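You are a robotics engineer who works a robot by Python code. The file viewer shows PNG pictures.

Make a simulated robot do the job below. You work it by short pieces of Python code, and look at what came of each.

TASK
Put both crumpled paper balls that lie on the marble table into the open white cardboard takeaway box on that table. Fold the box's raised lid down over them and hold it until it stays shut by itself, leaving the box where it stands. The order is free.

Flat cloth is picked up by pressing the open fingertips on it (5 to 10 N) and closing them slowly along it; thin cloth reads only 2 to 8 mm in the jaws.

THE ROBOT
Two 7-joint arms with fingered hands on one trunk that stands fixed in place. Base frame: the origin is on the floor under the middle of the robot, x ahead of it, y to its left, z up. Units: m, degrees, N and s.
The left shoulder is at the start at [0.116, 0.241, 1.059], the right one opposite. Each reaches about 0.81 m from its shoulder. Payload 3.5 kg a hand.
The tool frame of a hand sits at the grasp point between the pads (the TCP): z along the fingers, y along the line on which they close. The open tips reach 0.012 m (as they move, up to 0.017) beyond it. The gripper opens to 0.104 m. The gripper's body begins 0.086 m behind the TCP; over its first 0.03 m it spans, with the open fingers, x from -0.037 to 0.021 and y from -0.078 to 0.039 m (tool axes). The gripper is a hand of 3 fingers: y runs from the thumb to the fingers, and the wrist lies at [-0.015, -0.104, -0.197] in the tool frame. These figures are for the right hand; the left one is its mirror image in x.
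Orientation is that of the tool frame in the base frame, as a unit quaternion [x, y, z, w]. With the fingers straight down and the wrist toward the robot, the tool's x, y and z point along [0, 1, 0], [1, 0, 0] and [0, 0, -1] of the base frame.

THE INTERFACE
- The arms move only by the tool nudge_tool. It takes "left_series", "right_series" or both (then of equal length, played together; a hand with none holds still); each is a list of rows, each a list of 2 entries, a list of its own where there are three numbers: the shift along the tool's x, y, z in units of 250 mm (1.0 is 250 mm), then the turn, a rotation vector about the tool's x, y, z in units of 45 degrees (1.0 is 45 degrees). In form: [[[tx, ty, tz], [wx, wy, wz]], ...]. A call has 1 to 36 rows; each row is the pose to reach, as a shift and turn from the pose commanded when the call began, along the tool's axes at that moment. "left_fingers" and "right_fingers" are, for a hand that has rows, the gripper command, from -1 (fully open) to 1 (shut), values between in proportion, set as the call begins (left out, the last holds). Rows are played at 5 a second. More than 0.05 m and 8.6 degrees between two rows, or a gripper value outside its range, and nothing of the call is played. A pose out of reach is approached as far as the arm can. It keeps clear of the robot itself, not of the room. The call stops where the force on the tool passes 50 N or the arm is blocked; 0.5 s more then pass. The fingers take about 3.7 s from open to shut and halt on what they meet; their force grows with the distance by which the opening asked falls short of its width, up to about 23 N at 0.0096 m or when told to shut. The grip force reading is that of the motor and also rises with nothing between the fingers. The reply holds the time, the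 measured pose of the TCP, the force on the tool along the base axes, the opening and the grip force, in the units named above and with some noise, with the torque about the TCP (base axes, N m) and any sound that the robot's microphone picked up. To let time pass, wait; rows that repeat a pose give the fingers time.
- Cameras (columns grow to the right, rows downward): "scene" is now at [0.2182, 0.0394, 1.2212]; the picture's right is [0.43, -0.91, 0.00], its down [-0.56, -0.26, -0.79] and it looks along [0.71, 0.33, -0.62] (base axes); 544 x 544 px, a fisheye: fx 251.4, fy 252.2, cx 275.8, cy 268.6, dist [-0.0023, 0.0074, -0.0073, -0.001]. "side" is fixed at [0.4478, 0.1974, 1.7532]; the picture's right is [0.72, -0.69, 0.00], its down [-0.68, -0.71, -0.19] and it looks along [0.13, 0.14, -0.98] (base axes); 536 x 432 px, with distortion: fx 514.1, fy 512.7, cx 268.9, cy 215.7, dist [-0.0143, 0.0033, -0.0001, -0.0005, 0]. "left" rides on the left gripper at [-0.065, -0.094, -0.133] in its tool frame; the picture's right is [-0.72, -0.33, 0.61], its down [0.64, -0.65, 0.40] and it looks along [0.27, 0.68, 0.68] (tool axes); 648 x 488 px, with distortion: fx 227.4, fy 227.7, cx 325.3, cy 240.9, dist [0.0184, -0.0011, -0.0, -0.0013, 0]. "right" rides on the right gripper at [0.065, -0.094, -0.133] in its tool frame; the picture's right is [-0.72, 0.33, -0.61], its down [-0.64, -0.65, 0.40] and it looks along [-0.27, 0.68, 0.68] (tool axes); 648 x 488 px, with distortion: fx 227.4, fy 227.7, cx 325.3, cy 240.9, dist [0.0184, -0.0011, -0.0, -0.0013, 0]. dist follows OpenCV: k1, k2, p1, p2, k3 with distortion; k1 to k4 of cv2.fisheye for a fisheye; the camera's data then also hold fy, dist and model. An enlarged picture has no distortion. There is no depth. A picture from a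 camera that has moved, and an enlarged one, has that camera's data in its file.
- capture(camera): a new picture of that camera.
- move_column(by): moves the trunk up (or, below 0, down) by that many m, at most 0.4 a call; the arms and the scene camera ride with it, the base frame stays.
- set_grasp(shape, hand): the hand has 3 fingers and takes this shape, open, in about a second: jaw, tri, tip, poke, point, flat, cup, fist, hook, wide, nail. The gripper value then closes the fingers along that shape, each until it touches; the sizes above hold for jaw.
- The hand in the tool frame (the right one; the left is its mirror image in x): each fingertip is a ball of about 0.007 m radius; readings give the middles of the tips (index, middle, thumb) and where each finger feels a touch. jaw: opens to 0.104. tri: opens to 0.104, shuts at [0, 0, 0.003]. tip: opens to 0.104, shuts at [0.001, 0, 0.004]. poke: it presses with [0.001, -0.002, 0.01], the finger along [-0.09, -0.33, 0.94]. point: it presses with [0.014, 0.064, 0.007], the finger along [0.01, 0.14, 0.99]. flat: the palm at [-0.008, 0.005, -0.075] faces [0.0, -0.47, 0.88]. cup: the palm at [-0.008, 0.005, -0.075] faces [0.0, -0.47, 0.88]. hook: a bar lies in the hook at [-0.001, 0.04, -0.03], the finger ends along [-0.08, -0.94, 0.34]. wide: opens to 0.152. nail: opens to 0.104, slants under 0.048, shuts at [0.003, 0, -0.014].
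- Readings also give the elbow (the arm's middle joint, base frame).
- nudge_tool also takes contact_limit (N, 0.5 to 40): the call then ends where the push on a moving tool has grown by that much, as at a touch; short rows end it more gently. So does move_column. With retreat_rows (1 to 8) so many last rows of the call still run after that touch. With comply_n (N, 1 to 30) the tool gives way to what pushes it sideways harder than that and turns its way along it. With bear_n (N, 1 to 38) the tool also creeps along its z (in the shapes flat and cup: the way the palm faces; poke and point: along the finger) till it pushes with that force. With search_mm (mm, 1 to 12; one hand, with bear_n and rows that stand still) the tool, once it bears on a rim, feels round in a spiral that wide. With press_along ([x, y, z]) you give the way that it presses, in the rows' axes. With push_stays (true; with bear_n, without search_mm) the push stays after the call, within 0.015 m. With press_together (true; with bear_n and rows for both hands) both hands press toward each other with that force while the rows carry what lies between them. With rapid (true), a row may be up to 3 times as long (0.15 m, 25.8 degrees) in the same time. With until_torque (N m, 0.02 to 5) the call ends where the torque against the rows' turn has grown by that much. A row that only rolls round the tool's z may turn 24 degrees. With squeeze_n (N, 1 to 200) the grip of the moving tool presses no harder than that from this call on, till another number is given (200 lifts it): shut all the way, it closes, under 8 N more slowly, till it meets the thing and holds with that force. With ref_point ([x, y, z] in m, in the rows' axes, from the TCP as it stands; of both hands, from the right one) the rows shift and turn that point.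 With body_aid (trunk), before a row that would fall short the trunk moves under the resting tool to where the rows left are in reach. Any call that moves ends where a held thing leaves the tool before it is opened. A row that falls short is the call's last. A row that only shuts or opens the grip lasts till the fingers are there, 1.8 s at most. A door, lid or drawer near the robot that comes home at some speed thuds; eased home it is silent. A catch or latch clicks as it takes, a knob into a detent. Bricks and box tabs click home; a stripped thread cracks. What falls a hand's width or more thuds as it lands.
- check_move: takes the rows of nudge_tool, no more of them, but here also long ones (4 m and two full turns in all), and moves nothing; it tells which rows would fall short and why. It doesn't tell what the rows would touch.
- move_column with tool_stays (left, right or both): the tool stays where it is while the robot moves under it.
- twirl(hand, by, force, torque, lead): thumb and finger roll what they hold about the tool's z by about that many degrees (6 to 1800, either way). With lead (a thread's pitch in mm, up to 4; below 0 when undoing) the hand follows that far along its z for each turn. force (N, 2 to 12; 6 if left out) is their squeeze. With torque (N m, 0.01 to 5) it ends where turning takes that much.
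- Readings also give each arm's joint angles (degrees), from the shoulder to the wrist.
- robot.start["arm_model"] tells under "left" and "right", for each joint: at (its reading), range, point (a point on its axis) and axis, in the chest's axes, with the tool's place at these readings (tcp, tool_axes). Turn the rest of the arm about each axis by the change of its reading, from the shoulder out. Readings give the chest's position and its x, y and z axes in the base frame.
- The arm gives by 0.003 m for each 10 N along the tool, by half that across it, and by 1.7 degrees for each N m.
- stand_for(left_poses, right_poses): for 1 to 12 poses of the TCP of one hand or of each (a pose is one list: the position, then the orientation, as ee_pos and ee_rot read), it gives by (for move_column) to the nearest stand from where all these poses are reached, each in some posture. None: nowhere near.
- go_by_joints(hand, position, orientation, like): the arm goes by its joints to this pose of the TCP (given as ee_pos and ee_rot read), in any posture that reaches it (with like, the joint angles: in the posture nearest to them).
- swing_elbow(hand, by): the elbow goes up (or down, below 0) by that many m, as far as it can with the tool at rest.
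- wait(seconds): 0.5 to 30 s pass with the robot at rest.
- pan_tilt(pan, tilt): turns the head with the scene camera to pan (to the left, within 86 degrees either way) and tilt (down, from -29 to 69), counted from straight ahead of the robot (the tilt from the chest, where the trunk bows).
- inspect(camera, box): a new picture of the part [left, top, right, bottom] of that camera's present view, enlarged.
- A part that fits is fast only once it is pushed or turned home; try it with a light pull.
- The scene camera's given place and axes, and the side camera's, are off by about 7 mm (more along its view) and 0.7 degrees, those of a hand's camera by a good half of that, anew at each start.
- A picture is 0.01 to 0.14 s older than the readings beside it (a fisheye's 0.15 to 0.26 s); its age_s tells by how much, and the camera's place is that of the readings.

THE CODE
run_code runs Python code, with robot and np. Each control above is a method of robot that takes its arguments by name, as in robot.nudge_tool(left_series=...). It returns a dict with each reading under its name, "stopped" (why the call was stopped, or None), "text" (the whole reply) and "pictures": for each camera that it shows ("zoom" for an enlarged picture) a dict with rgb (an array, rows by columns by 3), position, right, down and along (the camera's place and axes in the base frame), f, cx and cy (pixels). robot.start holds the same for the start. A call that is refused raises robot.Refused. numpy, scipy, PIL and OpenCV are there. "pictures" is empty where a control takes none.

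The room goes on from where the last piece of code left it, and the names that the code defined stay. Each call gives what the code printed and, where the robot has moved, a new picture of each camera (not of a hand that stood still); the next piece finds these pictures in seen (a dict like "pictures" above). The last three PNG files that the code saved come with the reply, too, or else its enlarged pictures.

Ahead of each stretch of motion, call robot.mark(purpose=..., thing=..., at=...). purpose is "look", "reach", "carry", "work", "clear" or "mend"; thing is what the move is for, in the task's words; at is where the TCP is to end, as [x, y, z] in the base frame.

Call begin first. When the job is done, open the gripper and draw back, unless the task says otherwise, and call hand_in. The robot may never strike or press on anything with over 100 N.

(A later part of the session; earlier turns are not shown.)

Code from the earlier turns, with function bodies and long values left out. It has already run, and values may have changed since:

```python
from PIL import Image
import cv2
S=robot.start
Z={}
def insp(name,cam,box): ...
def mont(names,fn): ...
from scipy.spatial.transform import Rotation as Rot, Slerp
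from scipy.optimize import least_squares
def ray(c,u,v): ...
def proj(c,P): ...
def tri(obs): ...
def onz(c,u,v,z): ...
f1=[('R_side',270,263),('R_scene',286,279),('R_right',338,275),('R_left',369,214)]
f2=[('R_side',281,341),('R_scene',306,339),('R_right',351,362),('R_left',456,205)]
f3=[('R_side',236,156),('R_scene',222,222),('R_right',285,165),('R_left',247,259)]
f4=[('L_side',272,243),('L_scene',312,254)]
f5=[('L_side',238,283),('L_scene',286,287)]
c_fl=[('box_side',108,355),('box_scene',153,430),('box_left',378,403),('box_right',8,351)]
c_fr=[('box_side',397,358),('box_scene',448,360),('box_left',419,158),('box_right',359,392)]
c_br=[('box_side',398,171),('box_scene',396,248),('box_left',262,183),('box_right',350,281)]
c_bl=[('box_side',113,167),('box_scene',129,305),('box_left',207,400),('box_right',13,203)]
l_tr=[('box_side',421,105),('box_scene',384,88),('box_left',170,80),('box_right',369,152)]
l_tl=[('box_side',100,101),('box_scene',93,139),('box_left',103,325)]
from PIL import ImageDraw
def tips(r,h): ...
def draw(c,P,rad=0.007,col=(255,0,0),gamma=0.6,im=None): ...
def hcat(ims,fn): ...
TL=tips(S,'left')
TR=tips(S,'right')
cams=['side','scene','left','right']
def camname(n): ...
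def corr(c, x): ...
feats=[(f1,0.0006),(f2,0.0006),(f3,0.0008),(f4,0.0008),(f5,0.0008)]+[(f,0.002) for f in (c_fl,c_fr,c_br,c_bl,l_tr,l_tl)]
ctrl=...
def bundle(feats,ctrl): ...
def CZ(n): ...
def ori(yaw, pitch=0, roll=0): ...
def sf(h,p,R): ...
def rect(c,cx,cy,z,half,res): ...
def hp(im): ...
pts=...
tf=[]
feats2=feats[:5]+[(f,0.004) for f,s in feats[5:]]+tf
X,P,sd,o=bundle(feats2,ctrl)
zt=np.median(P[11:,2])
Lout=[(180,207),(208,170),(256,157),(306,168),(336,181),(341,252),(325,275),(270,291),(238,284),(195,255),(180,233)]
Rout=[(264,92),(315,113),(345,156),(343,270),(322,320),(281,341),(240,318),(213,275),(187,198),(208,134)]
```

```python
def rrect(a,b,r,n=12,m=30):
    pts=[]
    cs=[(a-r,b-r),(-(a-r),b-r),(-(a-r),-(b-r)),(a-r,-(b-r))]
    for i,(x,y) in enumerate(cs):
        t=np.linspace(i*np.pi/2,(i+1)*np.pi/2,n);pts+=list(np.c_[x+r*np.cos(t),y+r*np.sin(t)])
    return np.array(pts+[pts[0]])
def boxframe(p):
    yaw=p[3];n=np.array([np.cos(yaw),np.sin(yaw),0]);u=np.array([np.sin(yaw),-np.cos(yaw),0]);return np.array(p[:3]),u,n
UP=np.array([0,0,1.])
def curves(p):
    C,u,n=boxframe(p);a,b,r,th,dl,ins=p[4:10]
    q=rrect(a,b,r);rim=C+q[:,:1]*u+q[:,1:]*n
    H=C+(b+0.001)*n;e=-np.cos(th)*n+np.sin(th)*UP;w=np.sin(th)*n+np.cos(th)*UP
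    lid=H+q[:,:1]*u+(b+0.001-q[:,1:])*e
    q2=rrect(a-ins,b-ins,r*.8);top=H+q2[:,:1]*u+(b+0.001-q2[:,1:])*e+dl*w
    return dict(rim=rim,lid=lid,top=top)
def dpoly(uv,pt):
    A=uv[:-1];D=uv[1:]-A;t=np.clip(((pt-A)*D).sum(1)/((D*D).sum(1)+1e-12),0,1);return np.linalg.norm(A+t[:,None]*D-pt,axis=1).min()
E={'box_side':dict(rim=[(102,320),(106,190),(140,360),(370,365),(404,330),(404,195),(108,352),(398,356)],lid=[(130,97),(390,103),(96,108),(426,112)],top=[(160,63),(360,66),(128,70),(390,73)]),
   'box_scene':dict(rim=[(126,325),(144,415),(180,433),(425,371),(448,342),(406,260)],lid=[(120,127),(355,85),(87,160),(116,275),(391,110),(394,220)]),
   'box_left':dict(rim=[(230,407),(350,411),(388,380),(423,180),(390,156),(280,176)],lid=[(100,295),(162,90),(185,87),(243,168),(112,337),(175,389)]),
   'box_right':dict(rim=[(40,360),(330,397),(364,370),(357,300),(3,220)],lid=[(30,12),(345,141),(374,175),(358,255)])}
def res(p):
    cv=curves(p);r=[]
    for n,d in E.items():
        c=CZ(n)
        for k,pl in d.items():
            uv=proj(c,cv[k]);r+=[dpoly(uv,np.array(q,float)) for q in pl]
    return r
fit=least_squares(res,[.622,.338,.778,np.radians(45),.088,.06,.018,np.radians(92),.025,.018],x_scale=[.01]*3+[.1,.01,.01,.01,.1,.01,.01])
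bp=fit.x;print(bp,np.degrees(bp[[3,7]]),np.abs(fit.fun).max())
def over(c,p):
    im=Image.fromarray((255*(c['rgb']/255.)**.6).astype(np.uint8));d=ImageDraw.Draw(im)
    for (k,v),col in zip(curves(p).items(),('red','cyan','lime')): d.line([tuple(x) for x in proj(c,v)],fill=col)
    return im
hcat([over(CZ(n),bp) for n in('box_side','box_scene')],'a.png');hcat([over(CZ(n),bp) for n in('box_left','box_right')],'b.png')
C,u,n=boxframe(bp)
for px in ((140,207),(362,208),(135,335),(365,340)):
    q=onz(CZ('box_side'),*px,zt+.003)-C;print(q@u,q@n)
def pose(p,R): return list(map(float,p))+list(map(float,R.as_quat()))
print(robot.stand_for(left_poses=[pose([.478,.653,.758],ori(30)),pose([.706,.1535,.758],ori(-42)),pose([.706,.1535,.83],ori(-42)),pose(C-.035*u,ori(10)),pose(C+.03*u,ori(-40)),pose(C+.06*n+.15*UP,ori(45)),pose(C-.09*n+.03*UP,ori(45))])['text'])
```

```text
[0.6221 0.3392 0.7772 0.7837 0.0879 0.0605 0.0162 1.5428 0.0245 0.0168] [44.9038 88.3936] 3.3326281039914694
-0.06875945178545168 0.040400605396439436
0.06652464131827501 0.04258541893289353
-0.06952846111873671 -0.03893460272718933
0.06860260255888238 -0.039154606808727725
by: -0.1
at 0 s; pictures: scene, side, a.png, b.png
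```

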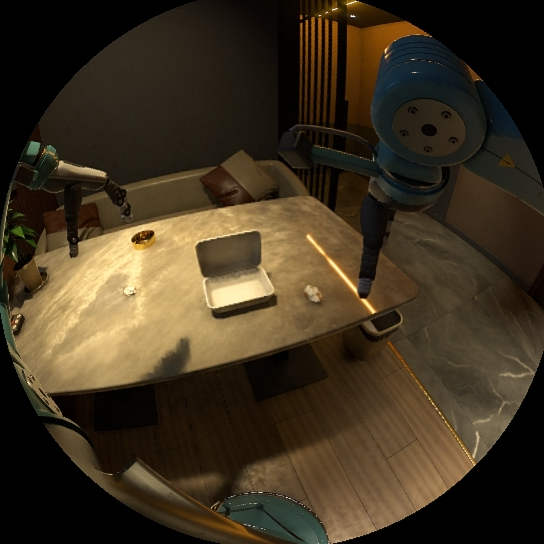

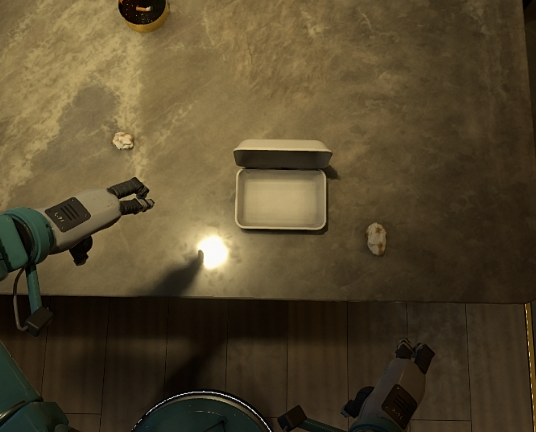

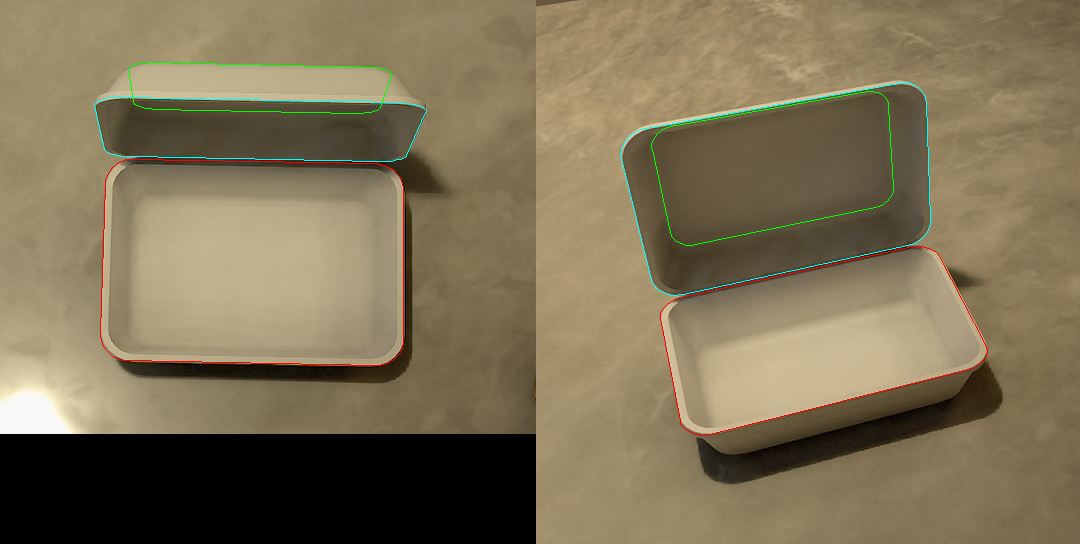

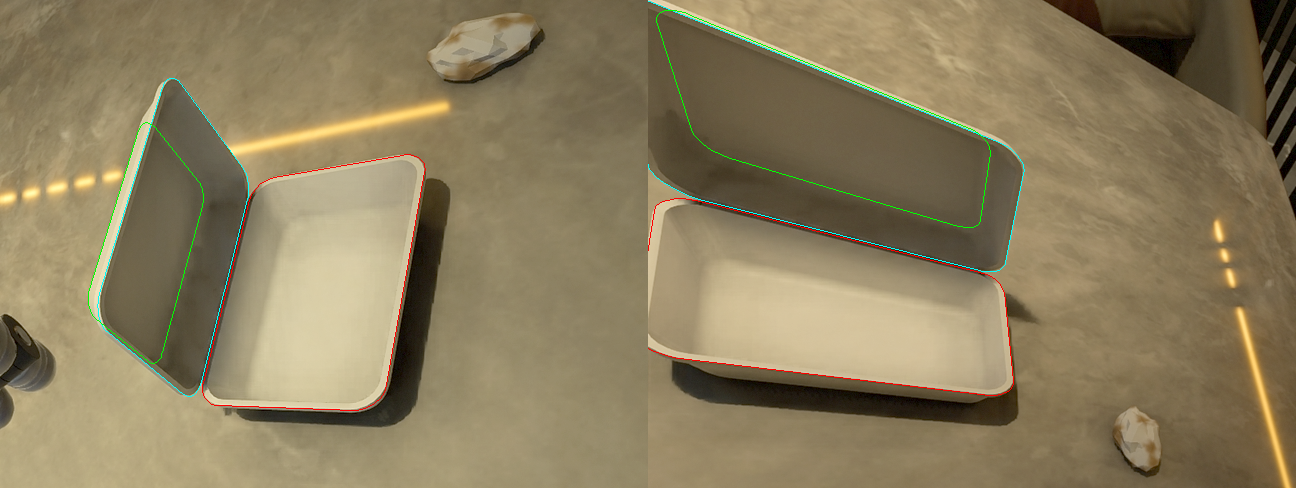

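```python
from scipy.interpolate import BSpline
last=S
def cur(h='left'): return np.array(last[h+'_ee_pos']),Rot.from_quat(last[h+'_ee_rot'])
def torows(poses,h='left'):
    p0,R0=cur(h)
    return [[(R0.inv().apply(np.array(p)-p0)/.25).tolist(),((R0.inv()*R).as_rotvec(degrees=True)/45).tolist()] for p,R in poses]
def path(ctrlpts,R1,step=0.035,h='left',rot=(0,1),rstep=6.5):
    p0,R0=cur(h);Pc=np.array([p0]+[np.array(p,float) for p in ctrlpts]);k=min(2,len(Pc)-1)
    kn=np.r_[[0]*k,np.linspace(0,1,len(Pc)-k+1),[1]*k];Q=BSpline(kn,Pc,k)(np.linspace(0,1,400))
    s=np.r_[0,np.cumsum(np.linalg.norm(np.diff(Q,axis=0),axis=1))];sl=Slerp([0,1],Rot.concatenate([R0,R1]))
    for N in range(2,37):
        t=np.arange(N+1)/N;f=0.35*t+0.65*(1-np.cos(np.pi*t))/2
        pp=np.stack([np.interp(f*s[-1],s,Q[:,i]) for i in range(3)],1);g=np.clip((f-rot[0])/(rot[1]-rot[0]),0,1)
        if np.linalg.norm(np.diff(pp,axis=0),axis=1).max()<=step and np.diff(g).max()*np.degrees((R0.inv()*R1).magnitude())<=rstep: break
    return [(pp[i],sl(g[i])) for i in range(1,N+1)]
def gv(gap): return float(np.clip(1-2*gap/0.104,-1,1))
def go(poses,h='left',gap=None,show=True,**kw):
    global last
    a={h+'_series':torows(poses,h)}
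    if gap is not None: a[h+'_fingers']=gv(gap)
    last=robot.nudge_tool(**a,**kw)
    if show: print('\n'.join(l for l in last['text'].split('\n') if not l.startswith(('right' if h=='left' else 'left','trunk','head','chest axes'))))
    return last
def chk(poses,h='left'):
    t=robot.check_move(**{h+'_series':torows(poses,h)})['text'];print('check:',t);return t
BL=np.array([.478,.653,zt]);BR=np.array([.706,.1535,zt])
robot.mark(purpose='reach',thing='crumpled paper ball',at=(BL+[0,0,.019]).tolist())
last=robot.move_column(by=-0.1);print(last['text'])
pl=path([BL+[-.01,-.03,.17],BL+[0,0,.07]],ori(30),step=.04)
chk(pl+[(BL+[0,0,.019],ori(30))])
```

```text
time: 1.7
left_ee_pos: [0.3751, 0.4244, 0.9609]
left_ee_rot: [0.707, 0.707, 0.003, 0.0]
left_force: [0.7, -0.3, 0.1]
left_moment: [0.01, -0.01, 0.01]
left_finger_gap: 0.1034
left_grip_force: 0.2
left_shape: jaw
left_fingertips: [[-0.006, 0.0582, 0.0033], [0.0112, 0.059, 0.0043], [-0.0004, -0.0589, 0.0016]]
left_joint angles: [13.4, 77.7, 73.2, 128.9, 99.9, -115.2, 30.1]
left_elbow: [0.1616, 0.5443, 0.9181]
right_ee_pos: [0.4973, 0.0335, 0.9407]
right_ee_rot: [0.707, 0.707, 0.001, 0.0]
right_force: [0.2, 1.3, 0.1]
right_moment: [0.0, -0.02, 0.02]
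right_finger_gap: 0.104
right_grip_force: 0.1
right_shape: jaw
right_fingertips: [[0.0057, 0.0576, 0.0034], [-0.0108, 0.0582, 0.004], [-0.0001, -0.0587, 0.0019]]
right_joint angles: [137.1, 8.0, -76.9, 107.3, -99.3, 104.3, -83.3]
right_elbow: [0.4338, -0.256, 1.0883]
trunk travel left (down, up): [-0.058, 0.696]
chest position: [0.1401, 0.0013, 0.9663]
chest axes: [[0.9201, 0.0, -0.3916], [0.0, 1.0, 0.0], [0.3916, 0.0, 0.9201]]
head pan, tilt: [25.1, 38.3]
check: every row is in reach
left fingertips at the last pose, as now bent (base frame): [[0.531, 0.677, 0.752], [0.523, 0.692, 0.751], [0.426, 0.623, 0.754]]
at 2 s; pictures: scene, right, left, side
```

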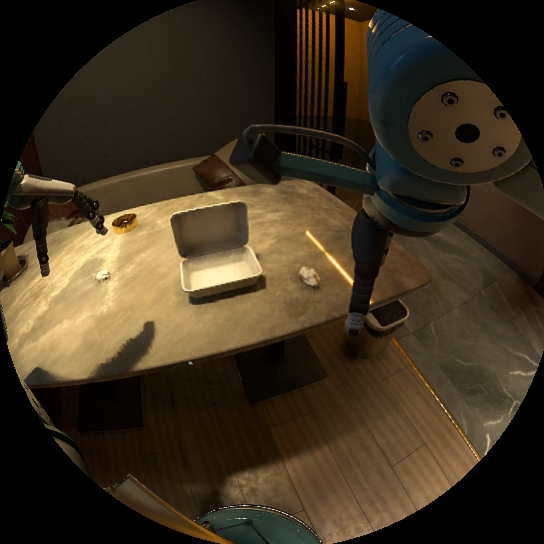

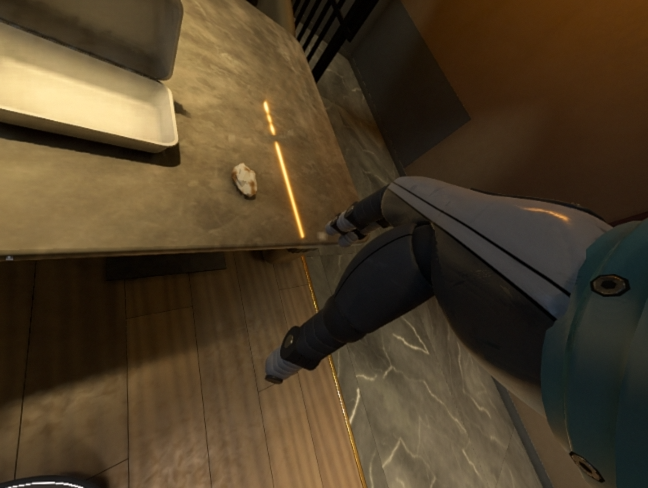

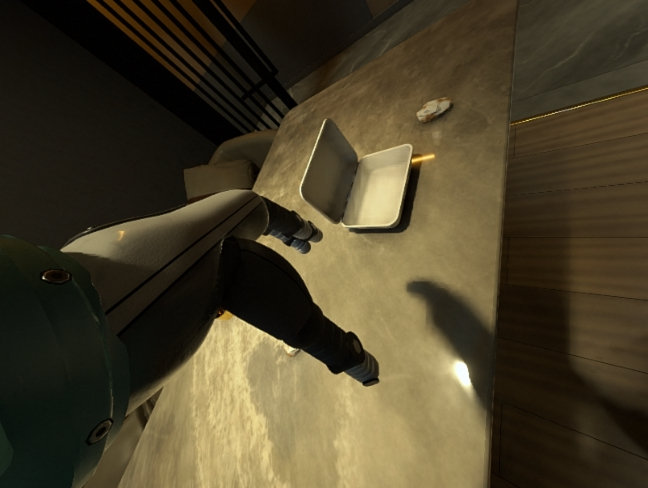

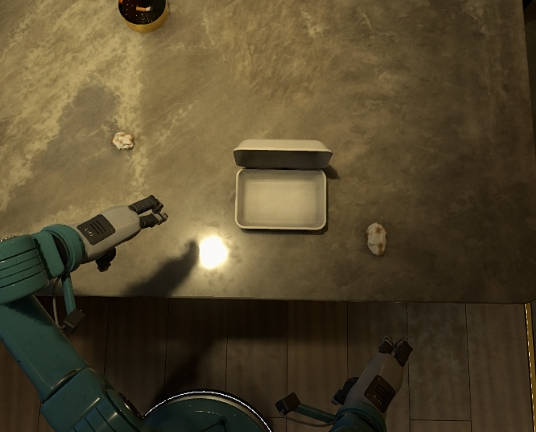

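```python
go(pl,gap=0.068)
def look(name,cam,P,half):
    c=robot.capture(camera=cam)['pictures'][cam];uv=proj(c,P)[0];H,W=c['rgb'].shape[:2]
    insp(name+'_'+cam,cam,[int(max(0,uv[0]-half)),int(max(0,uv[1]-half)),int(min(W,uv[0]+half)),int(min(H,uv[1]+half))]);return CZ(name+'_'+cam)
ims=[]
for cam,hf in(('left',90),('scene',40)):
    c=look('g1',cam,BL+[0,0,.03],hf);im=draw(c,tips(last,'left'));im=draw(c,BL+[0,0,.01],.021,(0,255,0),im=im);ims.append(draw(c,P[3:5],.001,(0,0,255),im=im))
hcat(ims,'a.png')
```

```text
time: 4.4
left_ee_pos: [0.4781, 0.6525, 0.8085]
left_ee_rot: [0.501, 0.866, -0.003, -0.001]
left_force: [-0.4, 0.3, 0.6]
left_moment: [0.03, -0.01, -0.01]
left_finger_gap: 0.0698
left_grip_force: 0.1
left_shape: jaw
left_fingertips: [[-0.0065, 0.0403, 0.0047], [0.0109, 0.0424, 0.0037], [0.0007, -0.0436, 0.0032]]
left_joint angles: [0.4, 70.9, 53.7, 94.2, 62.3, -84.1, 14.8]
left_elbow: [0.1496, 0.5335, 0.877]
left joints allow a turn about the tool's z of: [80.0, -140.0]
chest position: [0.1427, 0.001, 0.9637]
at 4 s; pictures: scene, left, side, a.png
```

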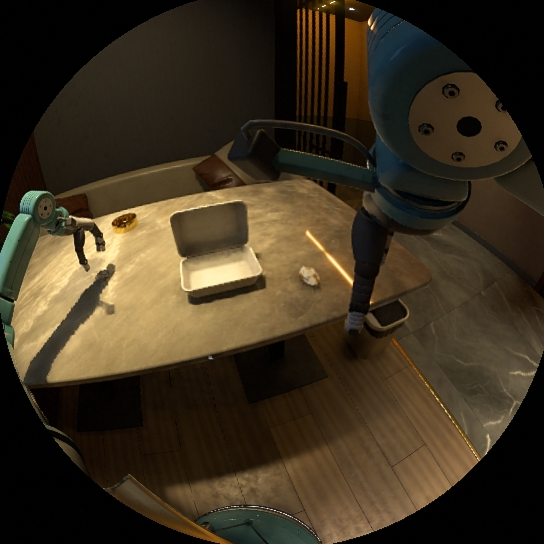

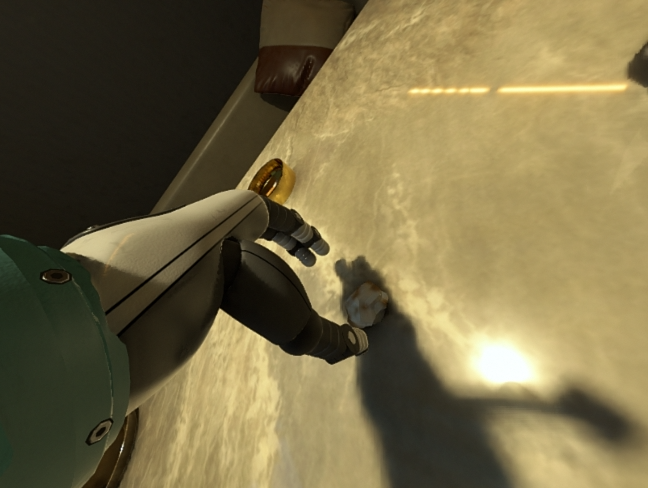

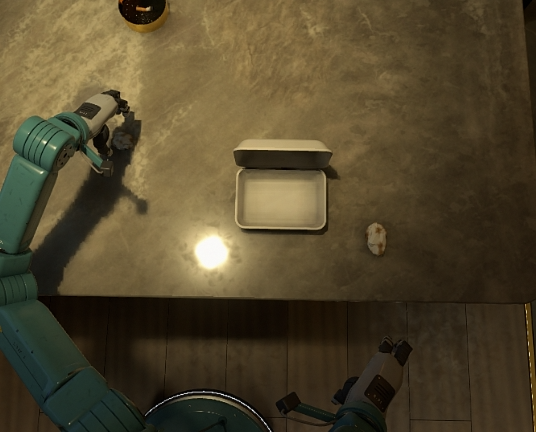

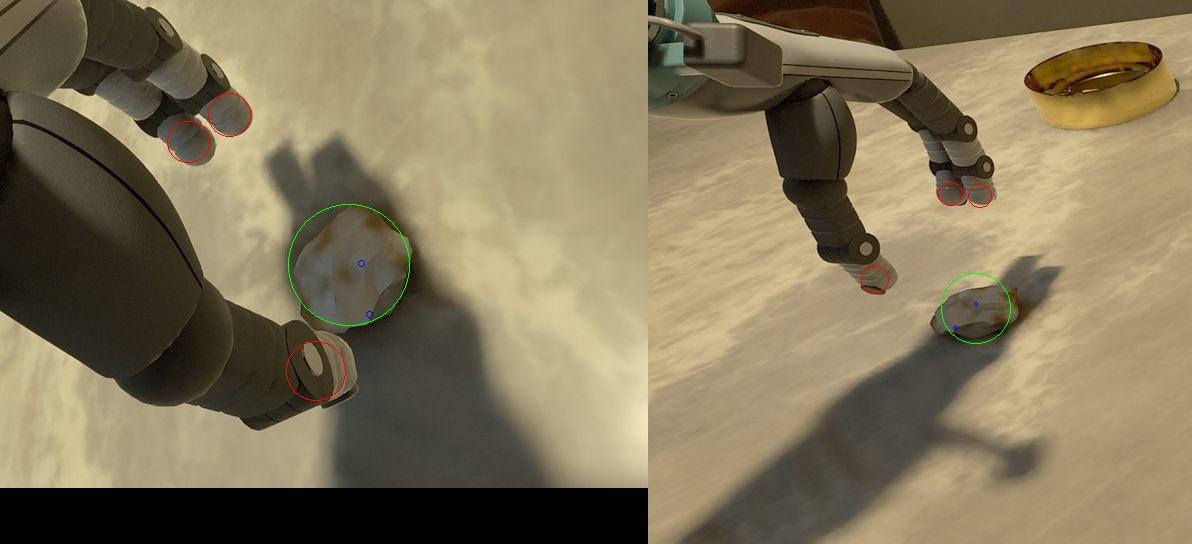

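```python
G=np.array([.4772,.6522,zt+.0155])
robot.mark(purpose='reach',thing='crumpled paper ball',at=G.tolist())
r=go(path([G],ori(30),step=.02),contact_limit=3)
if r['stopped'] is None:
    r=go([(G,ori(30))],gap=0,squeeze_n=8)
ims=[]
for cam,hf in(('left',80),('scene',30)):
    c=look('g1',cam,BL+[0,0,.015],hf);ims.append(draw(c,tips(last,'left')))
hcat(ims,'a.png')
```

```text
time: 7.0
left_ee_pos: [0.4778, 0.6524, 0.7531]
left_ee_rot: [0.498, 0.867, 0.001, 0.001]
left_force: [-0.5, -0.1, -0.6]
left_moment: [-0.02, -0.02, 0.0]
left_finger_gap: 0.0698
left_grip_force: 0.1
left_shape: jaw
left_fingertips: [[-0.0065, 0.0403, 0.0047], [0.0109, 0.0424, 0.0037], [0.0007, -0.0436, 0.0032]]
left_joint angles: [-0.9, 65.1, 49.5, 95.7, 58.2, -77.6, 14.9]
left_elbow: [0.132, 0.5227, 0.8497]
left joints allow a turn about the tool's z of: [60.0, -150.0]
chest position: [0.1426, 0.001, 0.9637]
time: 7.6
left_ee_pos: [0.475, 0.6528, 0.7571]
left_ee_rot: [0.501, 0.865, -0.001, 0.001]
left_force: [-0.8, 0.3, 0.3]
left_moment: [0.01, -0.02, 0.02]
left_finger_gap: 0.0605
left_grip_force: 0.0
left_shape: jaw
left_fingertips: [[-0.0066, 0.0367, 0.0043], [0.0109, 0.0359, 0.0038], [0.0, -0.0393, 0.0027]]
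left_joint angles: [-0.9, 65.2, 50.0, 95.5, 58.8, -78.1, 14.2]
left_elbow: [0.136, 0.5241, 0.851]
left joints allow a turn about the tool's z of: [60.0, -150.0]
chest position: [0.1426, 0.001, 0.9637]
at 8 s; pictures: scene, left, side, a.png
```

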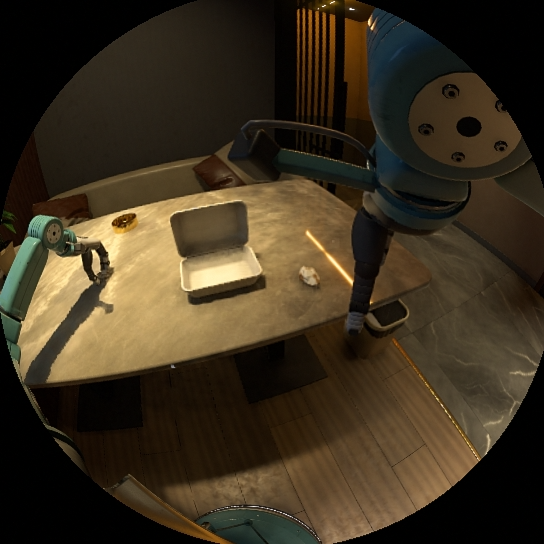

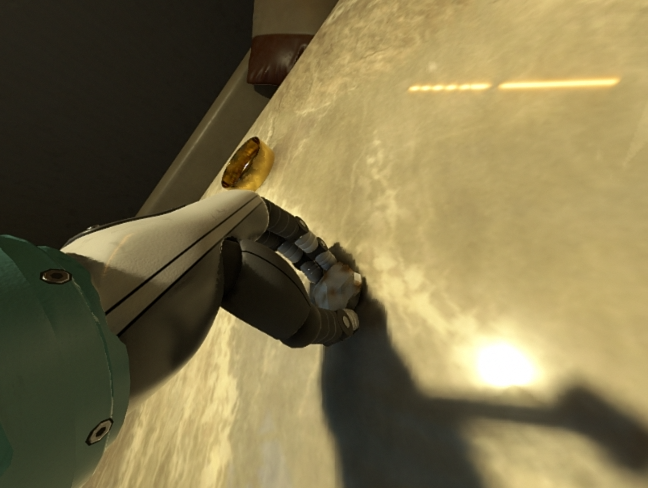

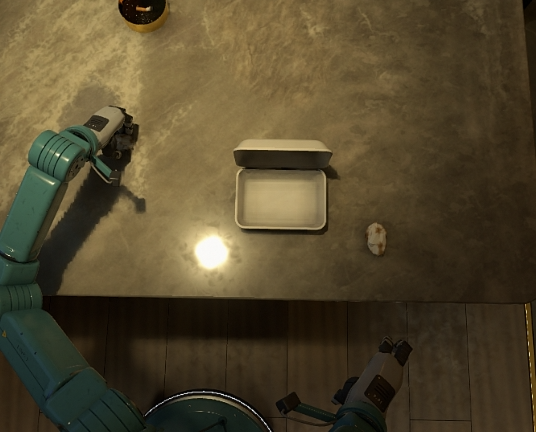

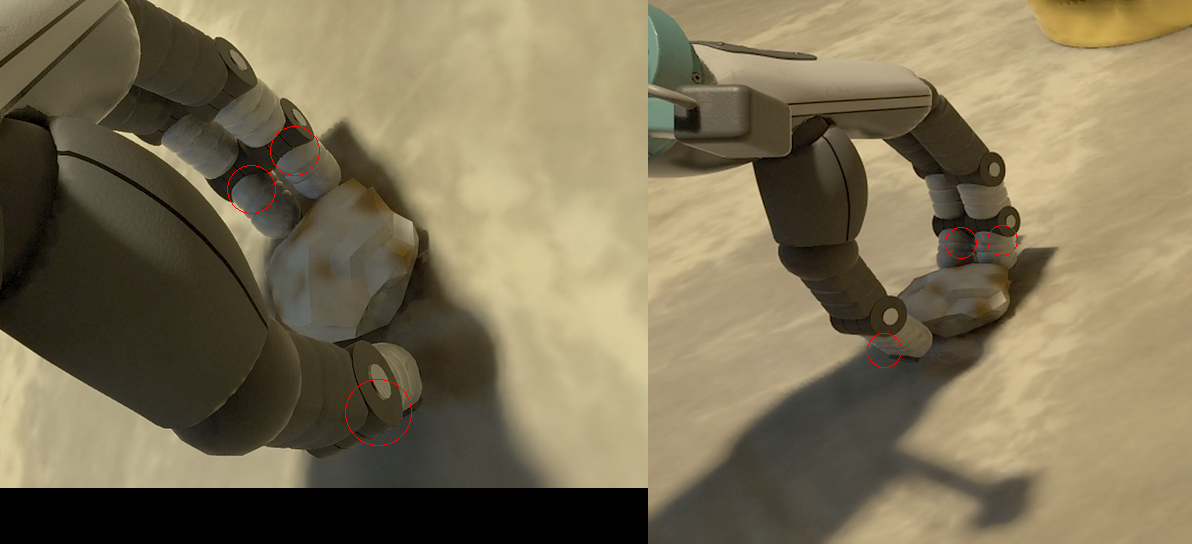

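```python
ZERO=[[0,0,0],[0,0,0]]
def show(r,h='left'): print('\n'.join(l for l in r['text'].split('\n') if not l.startswith(('right' if h=='left' else 'left','trunk','head','chest axes'))))
last=robot.nudge_tool(left_series=[ZERO],left_fingers=1,squeeze_n=8);show(last)
ims=[]
for cam,hf in(('left',80),('scene',30)):
    c=look('g1',cam,BL+[0,0,.015],hf);ims.append(draw(c,tips(last,'left')))
hcat(ims,'a.png')
```

```text
time: 9.1
left_ee_pos: [0.4752, 0.6525, 0.7571]
left_ee_rot: [0.5, 0.866, -0.001, 0.001]
left_force: [-1.3, 0.2, 1.0]
left_mean force: [-0.19, 0.31, 0.49]
left_moment: [0.0, 0.01, -0.02]
left_finger_gap: 0.0314
left_grip_force: 8.2
left_shape: jaw
left_fingertips: [[-0.006, 0.0207, 0.0041], [0.0108, 0.0188, 0.003], [0.0002, -0.0246, 0.0019]]
left_touch: [[-0.0064, 0.0161, 0.006], [0.0094, 0.0141, 0.0074], [-0.0001, -0.0192, 0.0021]]
left_joint angles: [-0.9, 65.3, 49.9, 95.6, 58.7, -78.1, 14.3]
left_elbow: [0.136, 0.5241, 0.851]
left joints allow a turn about the tool's z of: [60.0, -150.0]
chest position: [0.1426, 0.0009, 0.9637]
at 9 s; pictures: scene, left, side, a.png
```

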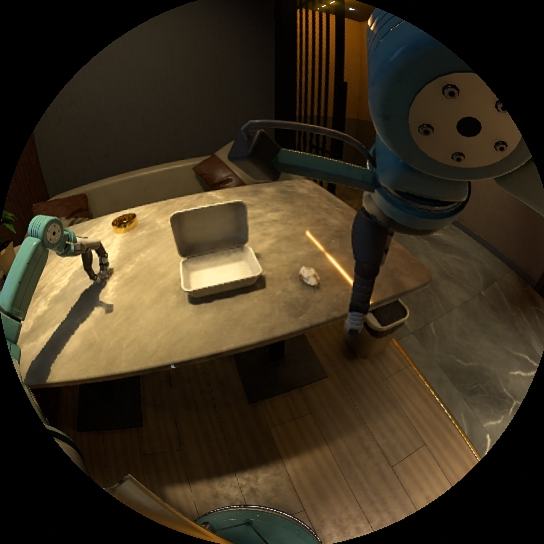

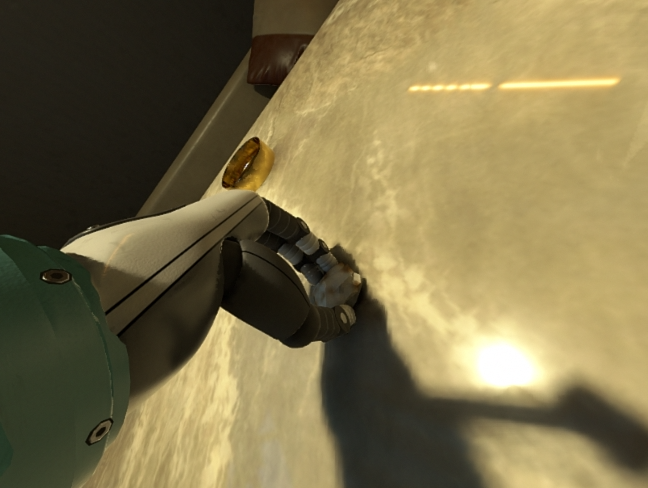

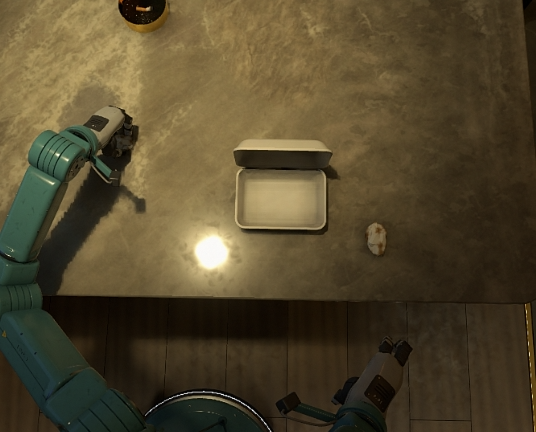

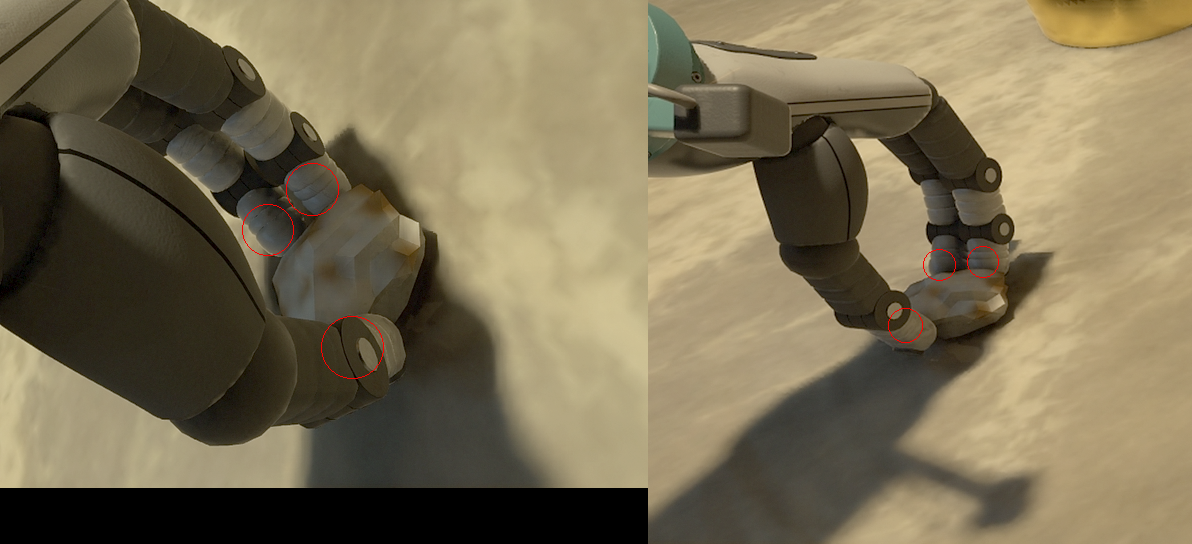

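```python
def B(a,b,z): return np.array([*(C+a*u+b*n)[:2],z])
D1=B(-.033,-.003,zt+.024)
robot.mark(purpose='carry',thing='crumpled paper ball',at=D1.tolist())
p0,_=cur()
pl=path([p0+[0,0,.075],B(-.19,-.025,.84),B(-.045,-.012,.835),B(-.033,-.003,.803)],ori(0),step=.035,rot=(.1,.85))
t=chk(pl+[(D1,ori(0))])
if 'every row is in reach' in t: go(pl)
ims=[]
for cam,hf in(('left',130),('scene',55)):
    c=look('g1',cam,B(-.02,0,.79),hf);ims.append(draw(c,tips(last,'left'),im=over(c,bp)))
hcat(ims,'a.png')
```

```text
check: every row is in reach
left fingertips at the last pose, as now bent (base frame): [[0.617, 0.354, 0.756], [0.616, 0.371, 0.757], [0.573, 0.36, 0.758]]
time: 10.5
left_ee_pos: [0.4753, 0.6144, 0.82]
left_ee_rot: [0.532, 0.847, 0.002, 0.0]
left_force: [-0.6, -0.5, 0.6]
left_moment: [0.03, 0.0, 0.03]
left_finger_gap: 0.0093
left_grip_force: 0.1
left_shape: jaw
left_fingertips: [[-0.0059, 0.0103, 0.004], [0.0106, 0.0107, 0.0034], [-0.0004, -0.0141, 0.0031]]
left_joint angles: [1.3, 68.9, 55.3, 102.7, 62.9, -88.6, 16.4]
left_elbow: [0.1422, 0.5283, 0.8693]
left joints allow a turn about the tool's z of: [110.0, -160.0]
chest position: [0.1427, 0.0011, 0.9637]
stopped in row 5 (left hand): the held thing left the tool; the commanded pose is now the measured one
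Traceback (most recent call last):
  File "code13", line 11, in <module>
    c=look('g1',cam,B(-.02,0,.79),hf);ims.append(draw(c,tips(last,'left'),im=over(c,bp)))
  File "code10", line 5, in look
    insp(name+'_'+cam,cam,[int(max(0,uv[0]-half)),int(max(0,uv[1]-half)),int(min(W,uv[0]+half)),int(min(H,uv[1]+half))]);return CZ(name+'_'+cam)
    ~~~~^^^^^^^^^^^^^^^^^^^^^^^^^^^^^^^^^^^^^^^^^^^^^^^^^^^^^^^^^^^^^^^^^^^^^^^^^^^^^^^^^^^^^^^^^^^^^^^^^^^^^^^^^^^^^^^^
  File "code2", line 5, in insp
    Z[name]=robot.inspect(camera=cam,box=box)['pictures']['zoom']
            ~~~~~~~~~~~~~^^^^^^^^^^^^^^^^^^^^
Refused: 658 is not a number from 0 to 648
at 11 s; pictures: scene, left, side
```

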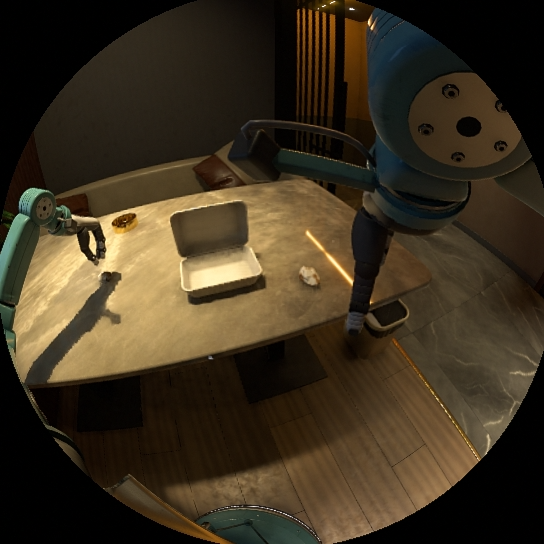

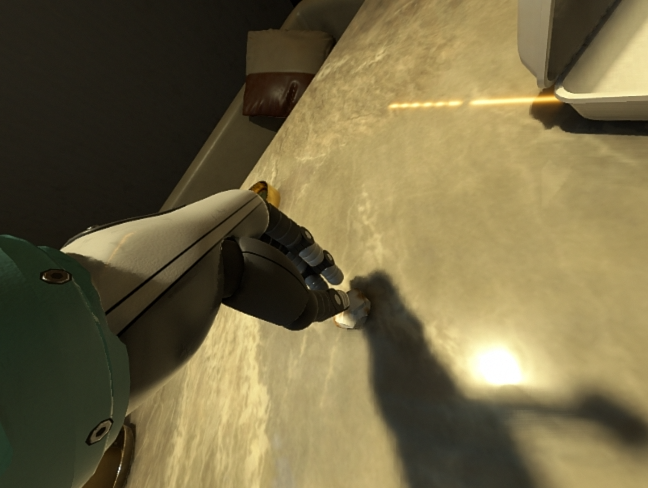

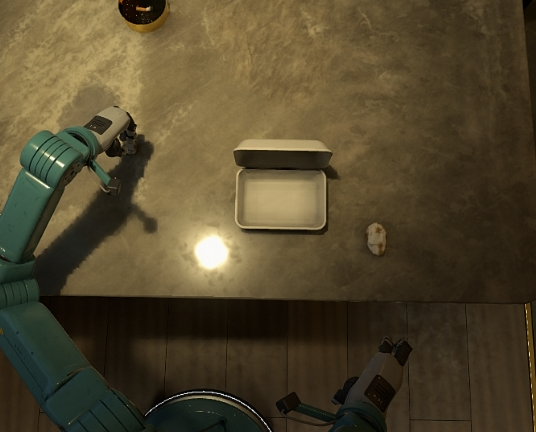

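```python
B2=np.array([.482,.637,zt+.01])
ims=[]
for cam,hf in(('left',45),('scene',20),('side',30)):
    c=look('m1',cam,B2,hf);ims.append(draw(c,B2,.001))
hcat(ims,'a.png')
# table height from the near hand camera vs the side camera
def table_z(x,y):
    out=[]
    cs={k:look('tz',k,np.array([x,y,zt]),hf) for k,hf in(('left',75),('side',35),('scene',30))}
    I={k:hp(rect(c,x,y,zt,.05,.0005)) for k,c in cs.items()}
    for k in('left','scene'):
        m=cv2.matchTemplate(I[k],I['side'][50:150,50:150],cv2.TM_CCOEFF_NORMED);_,mx,_,(a,b)=cv2.minMaxLoc(m)
        q=np.array([x+(50-b)*.0005,y+(50-a)*.0005,zt])
        out.append((k,round(mx,2),(50-b)*.5,(50-a)*.5,tri([(cs[k],*proj(cs[k],q)[0]),(cs['side'],*proj(cs['side'],[x,y,zt])[0])])[0][2].round(4)))
    return out
for xy in((.55,.53),(.58,.60),(.58,.70)): print(xy,table_z(*xy))
```

```text
(0.55, 0.53) [('left', 0.92, -0.5, -1.0, np.float64(0.7396)), ('scene', 0.91, -0.5, -1.0, np.float64(0.7385))]
(0.58, 0.6) [('left', 0.99, -1.0, -1.0, np.float64(0.7381)), ('scene', 0.99, -0.5, -1.0, np.float64(0.7386))]
(0.58, 0.7) [('left', 0.38, 10.5, -22.5, np.float64(0.7491)), ('scene', 0.98, -0.5, -0.5, np.float64(0.7389))]
at 11 s; pictures: a.png
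```

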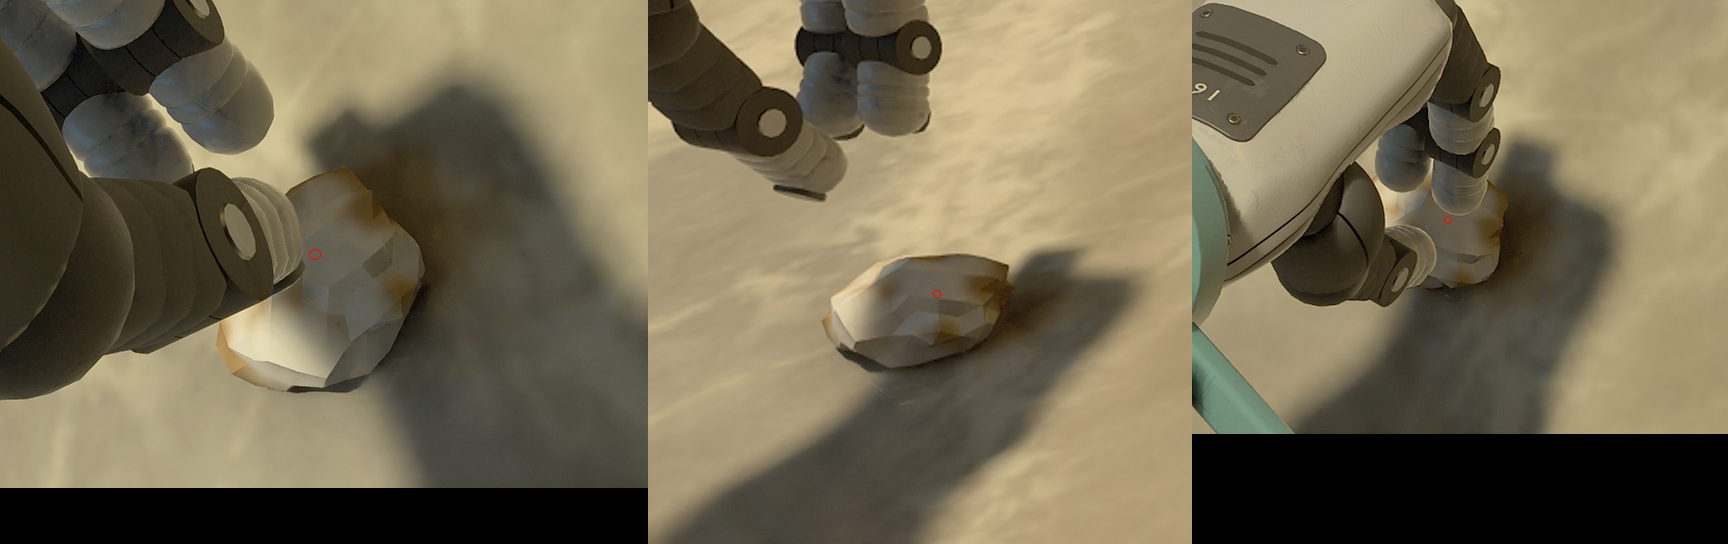

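```python
zt=0.7387
cl,cs,cd=CZ('m1_left'),CZ('m1_scene'),CZ('m1_side')
print(tri([(cl,373,192),(cs,359,264),(cd,315,196)]),tri([(cl,324,386),(cs,241,367)]),tri([(cl,232,370),(cs,181,337)]))
out=[(345,167),(373,190),(418,245),(423,272),(385,352),(358,378),(288,391),(232,372),(217,335),(228,290),(255,228),(290,187)]
Q=np.array([onz(cl,a,b,zt+.0095) for a,b in out])
M=cv2.moments((Q[:,:2]*1000).astype(np.float32));print('centroid',M['m10']/M['m00'],M['m01']/M['m00'])
print([(a,round(1000*np.ptp(Q[:,:2]@[np.cos(np.radians(a)),np.sin(np.radians(a))]))) for a in range(-60,91,10)])
ims=[]
for c in(cl,cs,cd):
    im=Image.fromarray((255*(rect(c,.478,.637,zt+.0095,.04,.00016)/255.)**.6).astype(np.uint8));d=ImageDraw.Draw(im)
    for k in range(9): d.line([(k*62.5,0),(k*62.5,500)],fill='red' if k==4 else 'gray');d.line([(0,k*62.5),(500,k*62.5)],fill='red' if k==4 else 'gray')
    ims.append(im)
hcat(ims,'a.png')
```

```text
(array([0.4963, 0.6276, 0.7502]), array([0.0053, 0.0022, 0.0034])) (array([0.4632, 0.6457, 0.7328]), array([0.0022, 0.0022])) (array([0.4644, 0.6652, 0.7377]), array([0.0007, 0.0007]))
centroid 477.00254066827347 638.0512875291483
[(-60, 46), (-50, 45), (-40, 45), (-30, 45), (-20, 43), (-10, 42), (0, 41), (10, 40), (20, 40), (30, 39), (40, 39), (50, 39), (60, 39), (70, 42), (80, 44), (90, 46)]
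at 11 s; pictures: a.png
```

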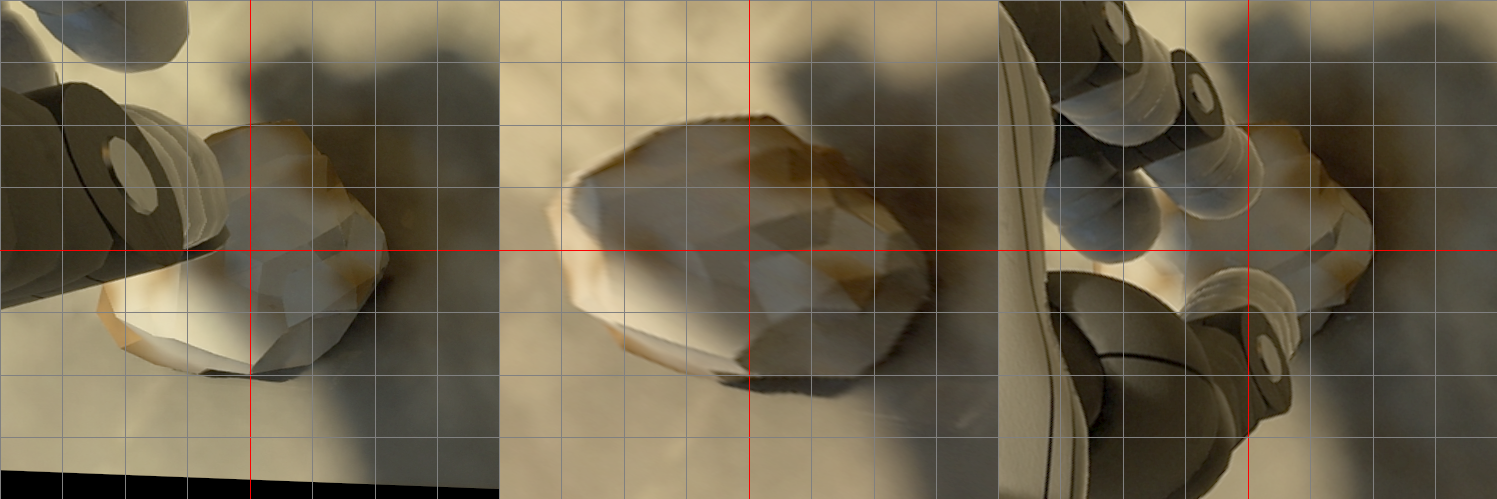

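```python
cmd={'left':cur('left'),'right':cur('right')}
def meas(h='left'): return np.array(last[h+'_ee_pos']),Rot.from_quat(last[h+'_ee_rot'])
def cur(h='left'): return cmd[h]
def go(poses,h='left',gap=None,**kw):
    global last
    a={h+'_series':torows(poses,h)}
    if gap is not None: a[h+'_fingers']=gv(gap)
    last=robot.nudge_tool(**a,**kw);show(last,h)
    cmd[h]=(np.array(poses[-1][0]),poses[-1][1]) if last['stopped'] is None else meas(h)
    print('measured - commanded',meas(h)[0]-cmd[h][0])
    return last
G=np.array([.4772,.6380,zt+.0125])
robot.mark(purpose='mend',thing='crumpled paper ball',at=G.tolist())
r=go(path([G+[0,0,.06],G+[0,0,.03],G],ori(30),step=.015,rot=(0,.5)),gap=.064,contact_limit=2.5)
ims=[]
for cam,hf in(('left',70),('scene',25)):
    c=look('g1',cam,G,hf);ims.append(draw(c,tips(last,'left')))
hcat(ims,'a.png')
```

```text
time: 14.3
left_ee_pos: [0.4777, 0.6381, 0.753]
left_ee_rot: [0.502, 0.865, -0.001, 0.001]
left_force: [-0.1, -0.2, 0.2]
left_moment: [0.0, -0.01, -0.02]
left_finger_gap: 0.0621
left_grip_force: 0.1
left_shape: jaw
left_fingertips: [[-0.0051, 0.0387, 0.0044], [0.0105, 0.0396, 0.0046], [-0.0008, -0.0401, 0.0028]]
left_joint angles: [-0.1, 63.9, 48.9, 98.9, 57.2, -79.3, 16.4]
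left_elbow: [0.1313, 0.5191, 0.842]
left joints allow a turn about the tool's z of: [60.0, -160.0]
chest position: [0.1426, 0.001, 0.9637]
measured - commanded [0.0005 0.0001 0.0018]
at 14 s; pictures: scene, left, side, a.png
```

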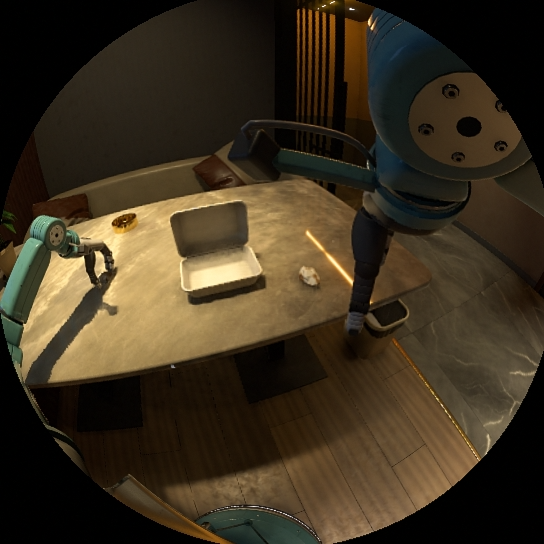

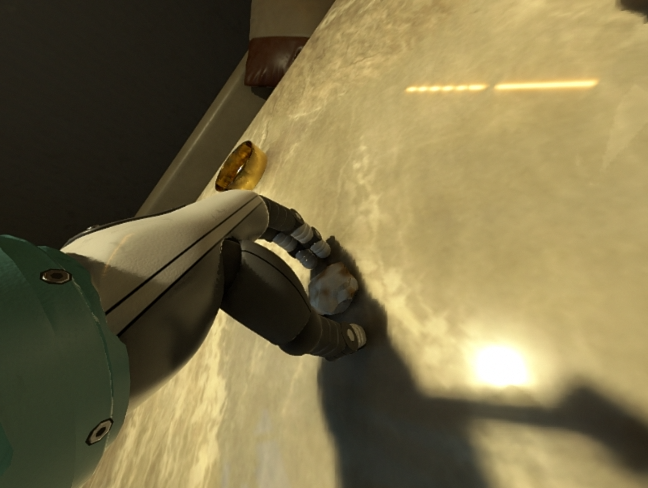

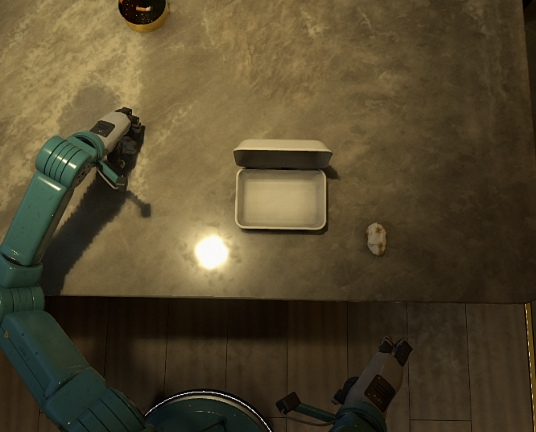

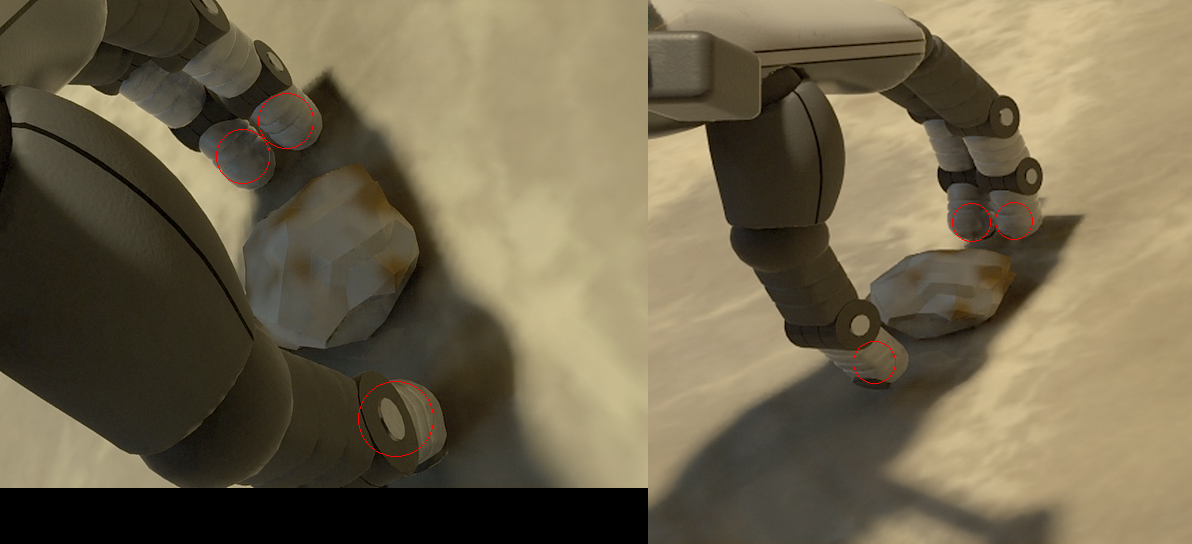

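```python
G=cur()[0]+[0,0,-.003]
robot.mark(purpose='mend',thing='crumpled paper ball',at=G.tolist())
r=go([(G,ori(30))],contact_limit=1.5)
last=robot.nudge_tool(left_series=[ZERO],left_fingers=1,squeeze_n=5);show(last)
ims=[]
for cam,hf in(('left',70),('scene',25)):
    c=look('g1',cam,G,hf);ims.append(draw(c,tips(last,'left')))
hcat(ims,'a.png')
```

```text
time: 15.4
left_ee_pos: [0.4764, 0.6386, 0.7518]
left_ee_rot: [0.502, 0.865, 0.0, 0.002]
left_force: [0.2, 0.0, 0.6]
left_moment: [0.04, 0.0, 0.02]
left_finger_gap: 0.0622
left_grip_force: 0.0
left_shape: jaw
left_fingertips: [[-0.0051, 0.0387, 0.0044], [0.0105, 0.0396, 0.0046], [-0.0008, -0.0401, 0.0028]]
left_touch: [-, [0.008, 0.0388, 0.0116], -]
left_joint angles: [-0.2, 63.6, 49.1, 99.2, 57.0, -79.3, 16.3]
left_elbow: [0.1331, 0.5197, 0.8417]
left joints allow a turn about the tool's z of: [60.0, -160.0]
chest position: [0.1426, 0.001, 0.9637]
stopped in row 1 (left hand): the force on the tool changed by as much as was asked; the commanded pose now lies on the row's line, as far along as the tool got
measured - commanded [0. 0. 0.]
time: 17.5
left_ee_pos: [0.4764, 0.6386, 0.7517]
left_ee_rot: [0.502, 0.865, -0.001, 0.001]
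left_force: [-0.7, -0.3, 1.3]
left_mean force: [0.3, 0.3, 0.8]
left_moment: [0.03, -0.01, 0.02]
left_finger_gap: 0.0327
left_grip_force: 5.3
left_shape: jaw
left_fingertips: [[-0.0056, 0.0204, 0.0027], [0.0111, 0.0225, 0.004], [0.0008, -0.0231, 0.0023]]
left_touch: [[-0.0051, 0.0158, 0.0049], [0.0074, 0.0178, 0.0032], [0.0007, -0.0171, 0.0033]]
left_joint angles: [-0.2, 63.6, 49.1, 99.1, 57.0, -79.3, 16.3]
left_elbow: [0.1331, 0.5197, 0.8417]
left joints allow a turn about the tool's z of: [60.0, -160.0]
chest position: [0.1426, 0.001, 0.9637]
at 18 s; pictures: scene, left, side, a.png
```

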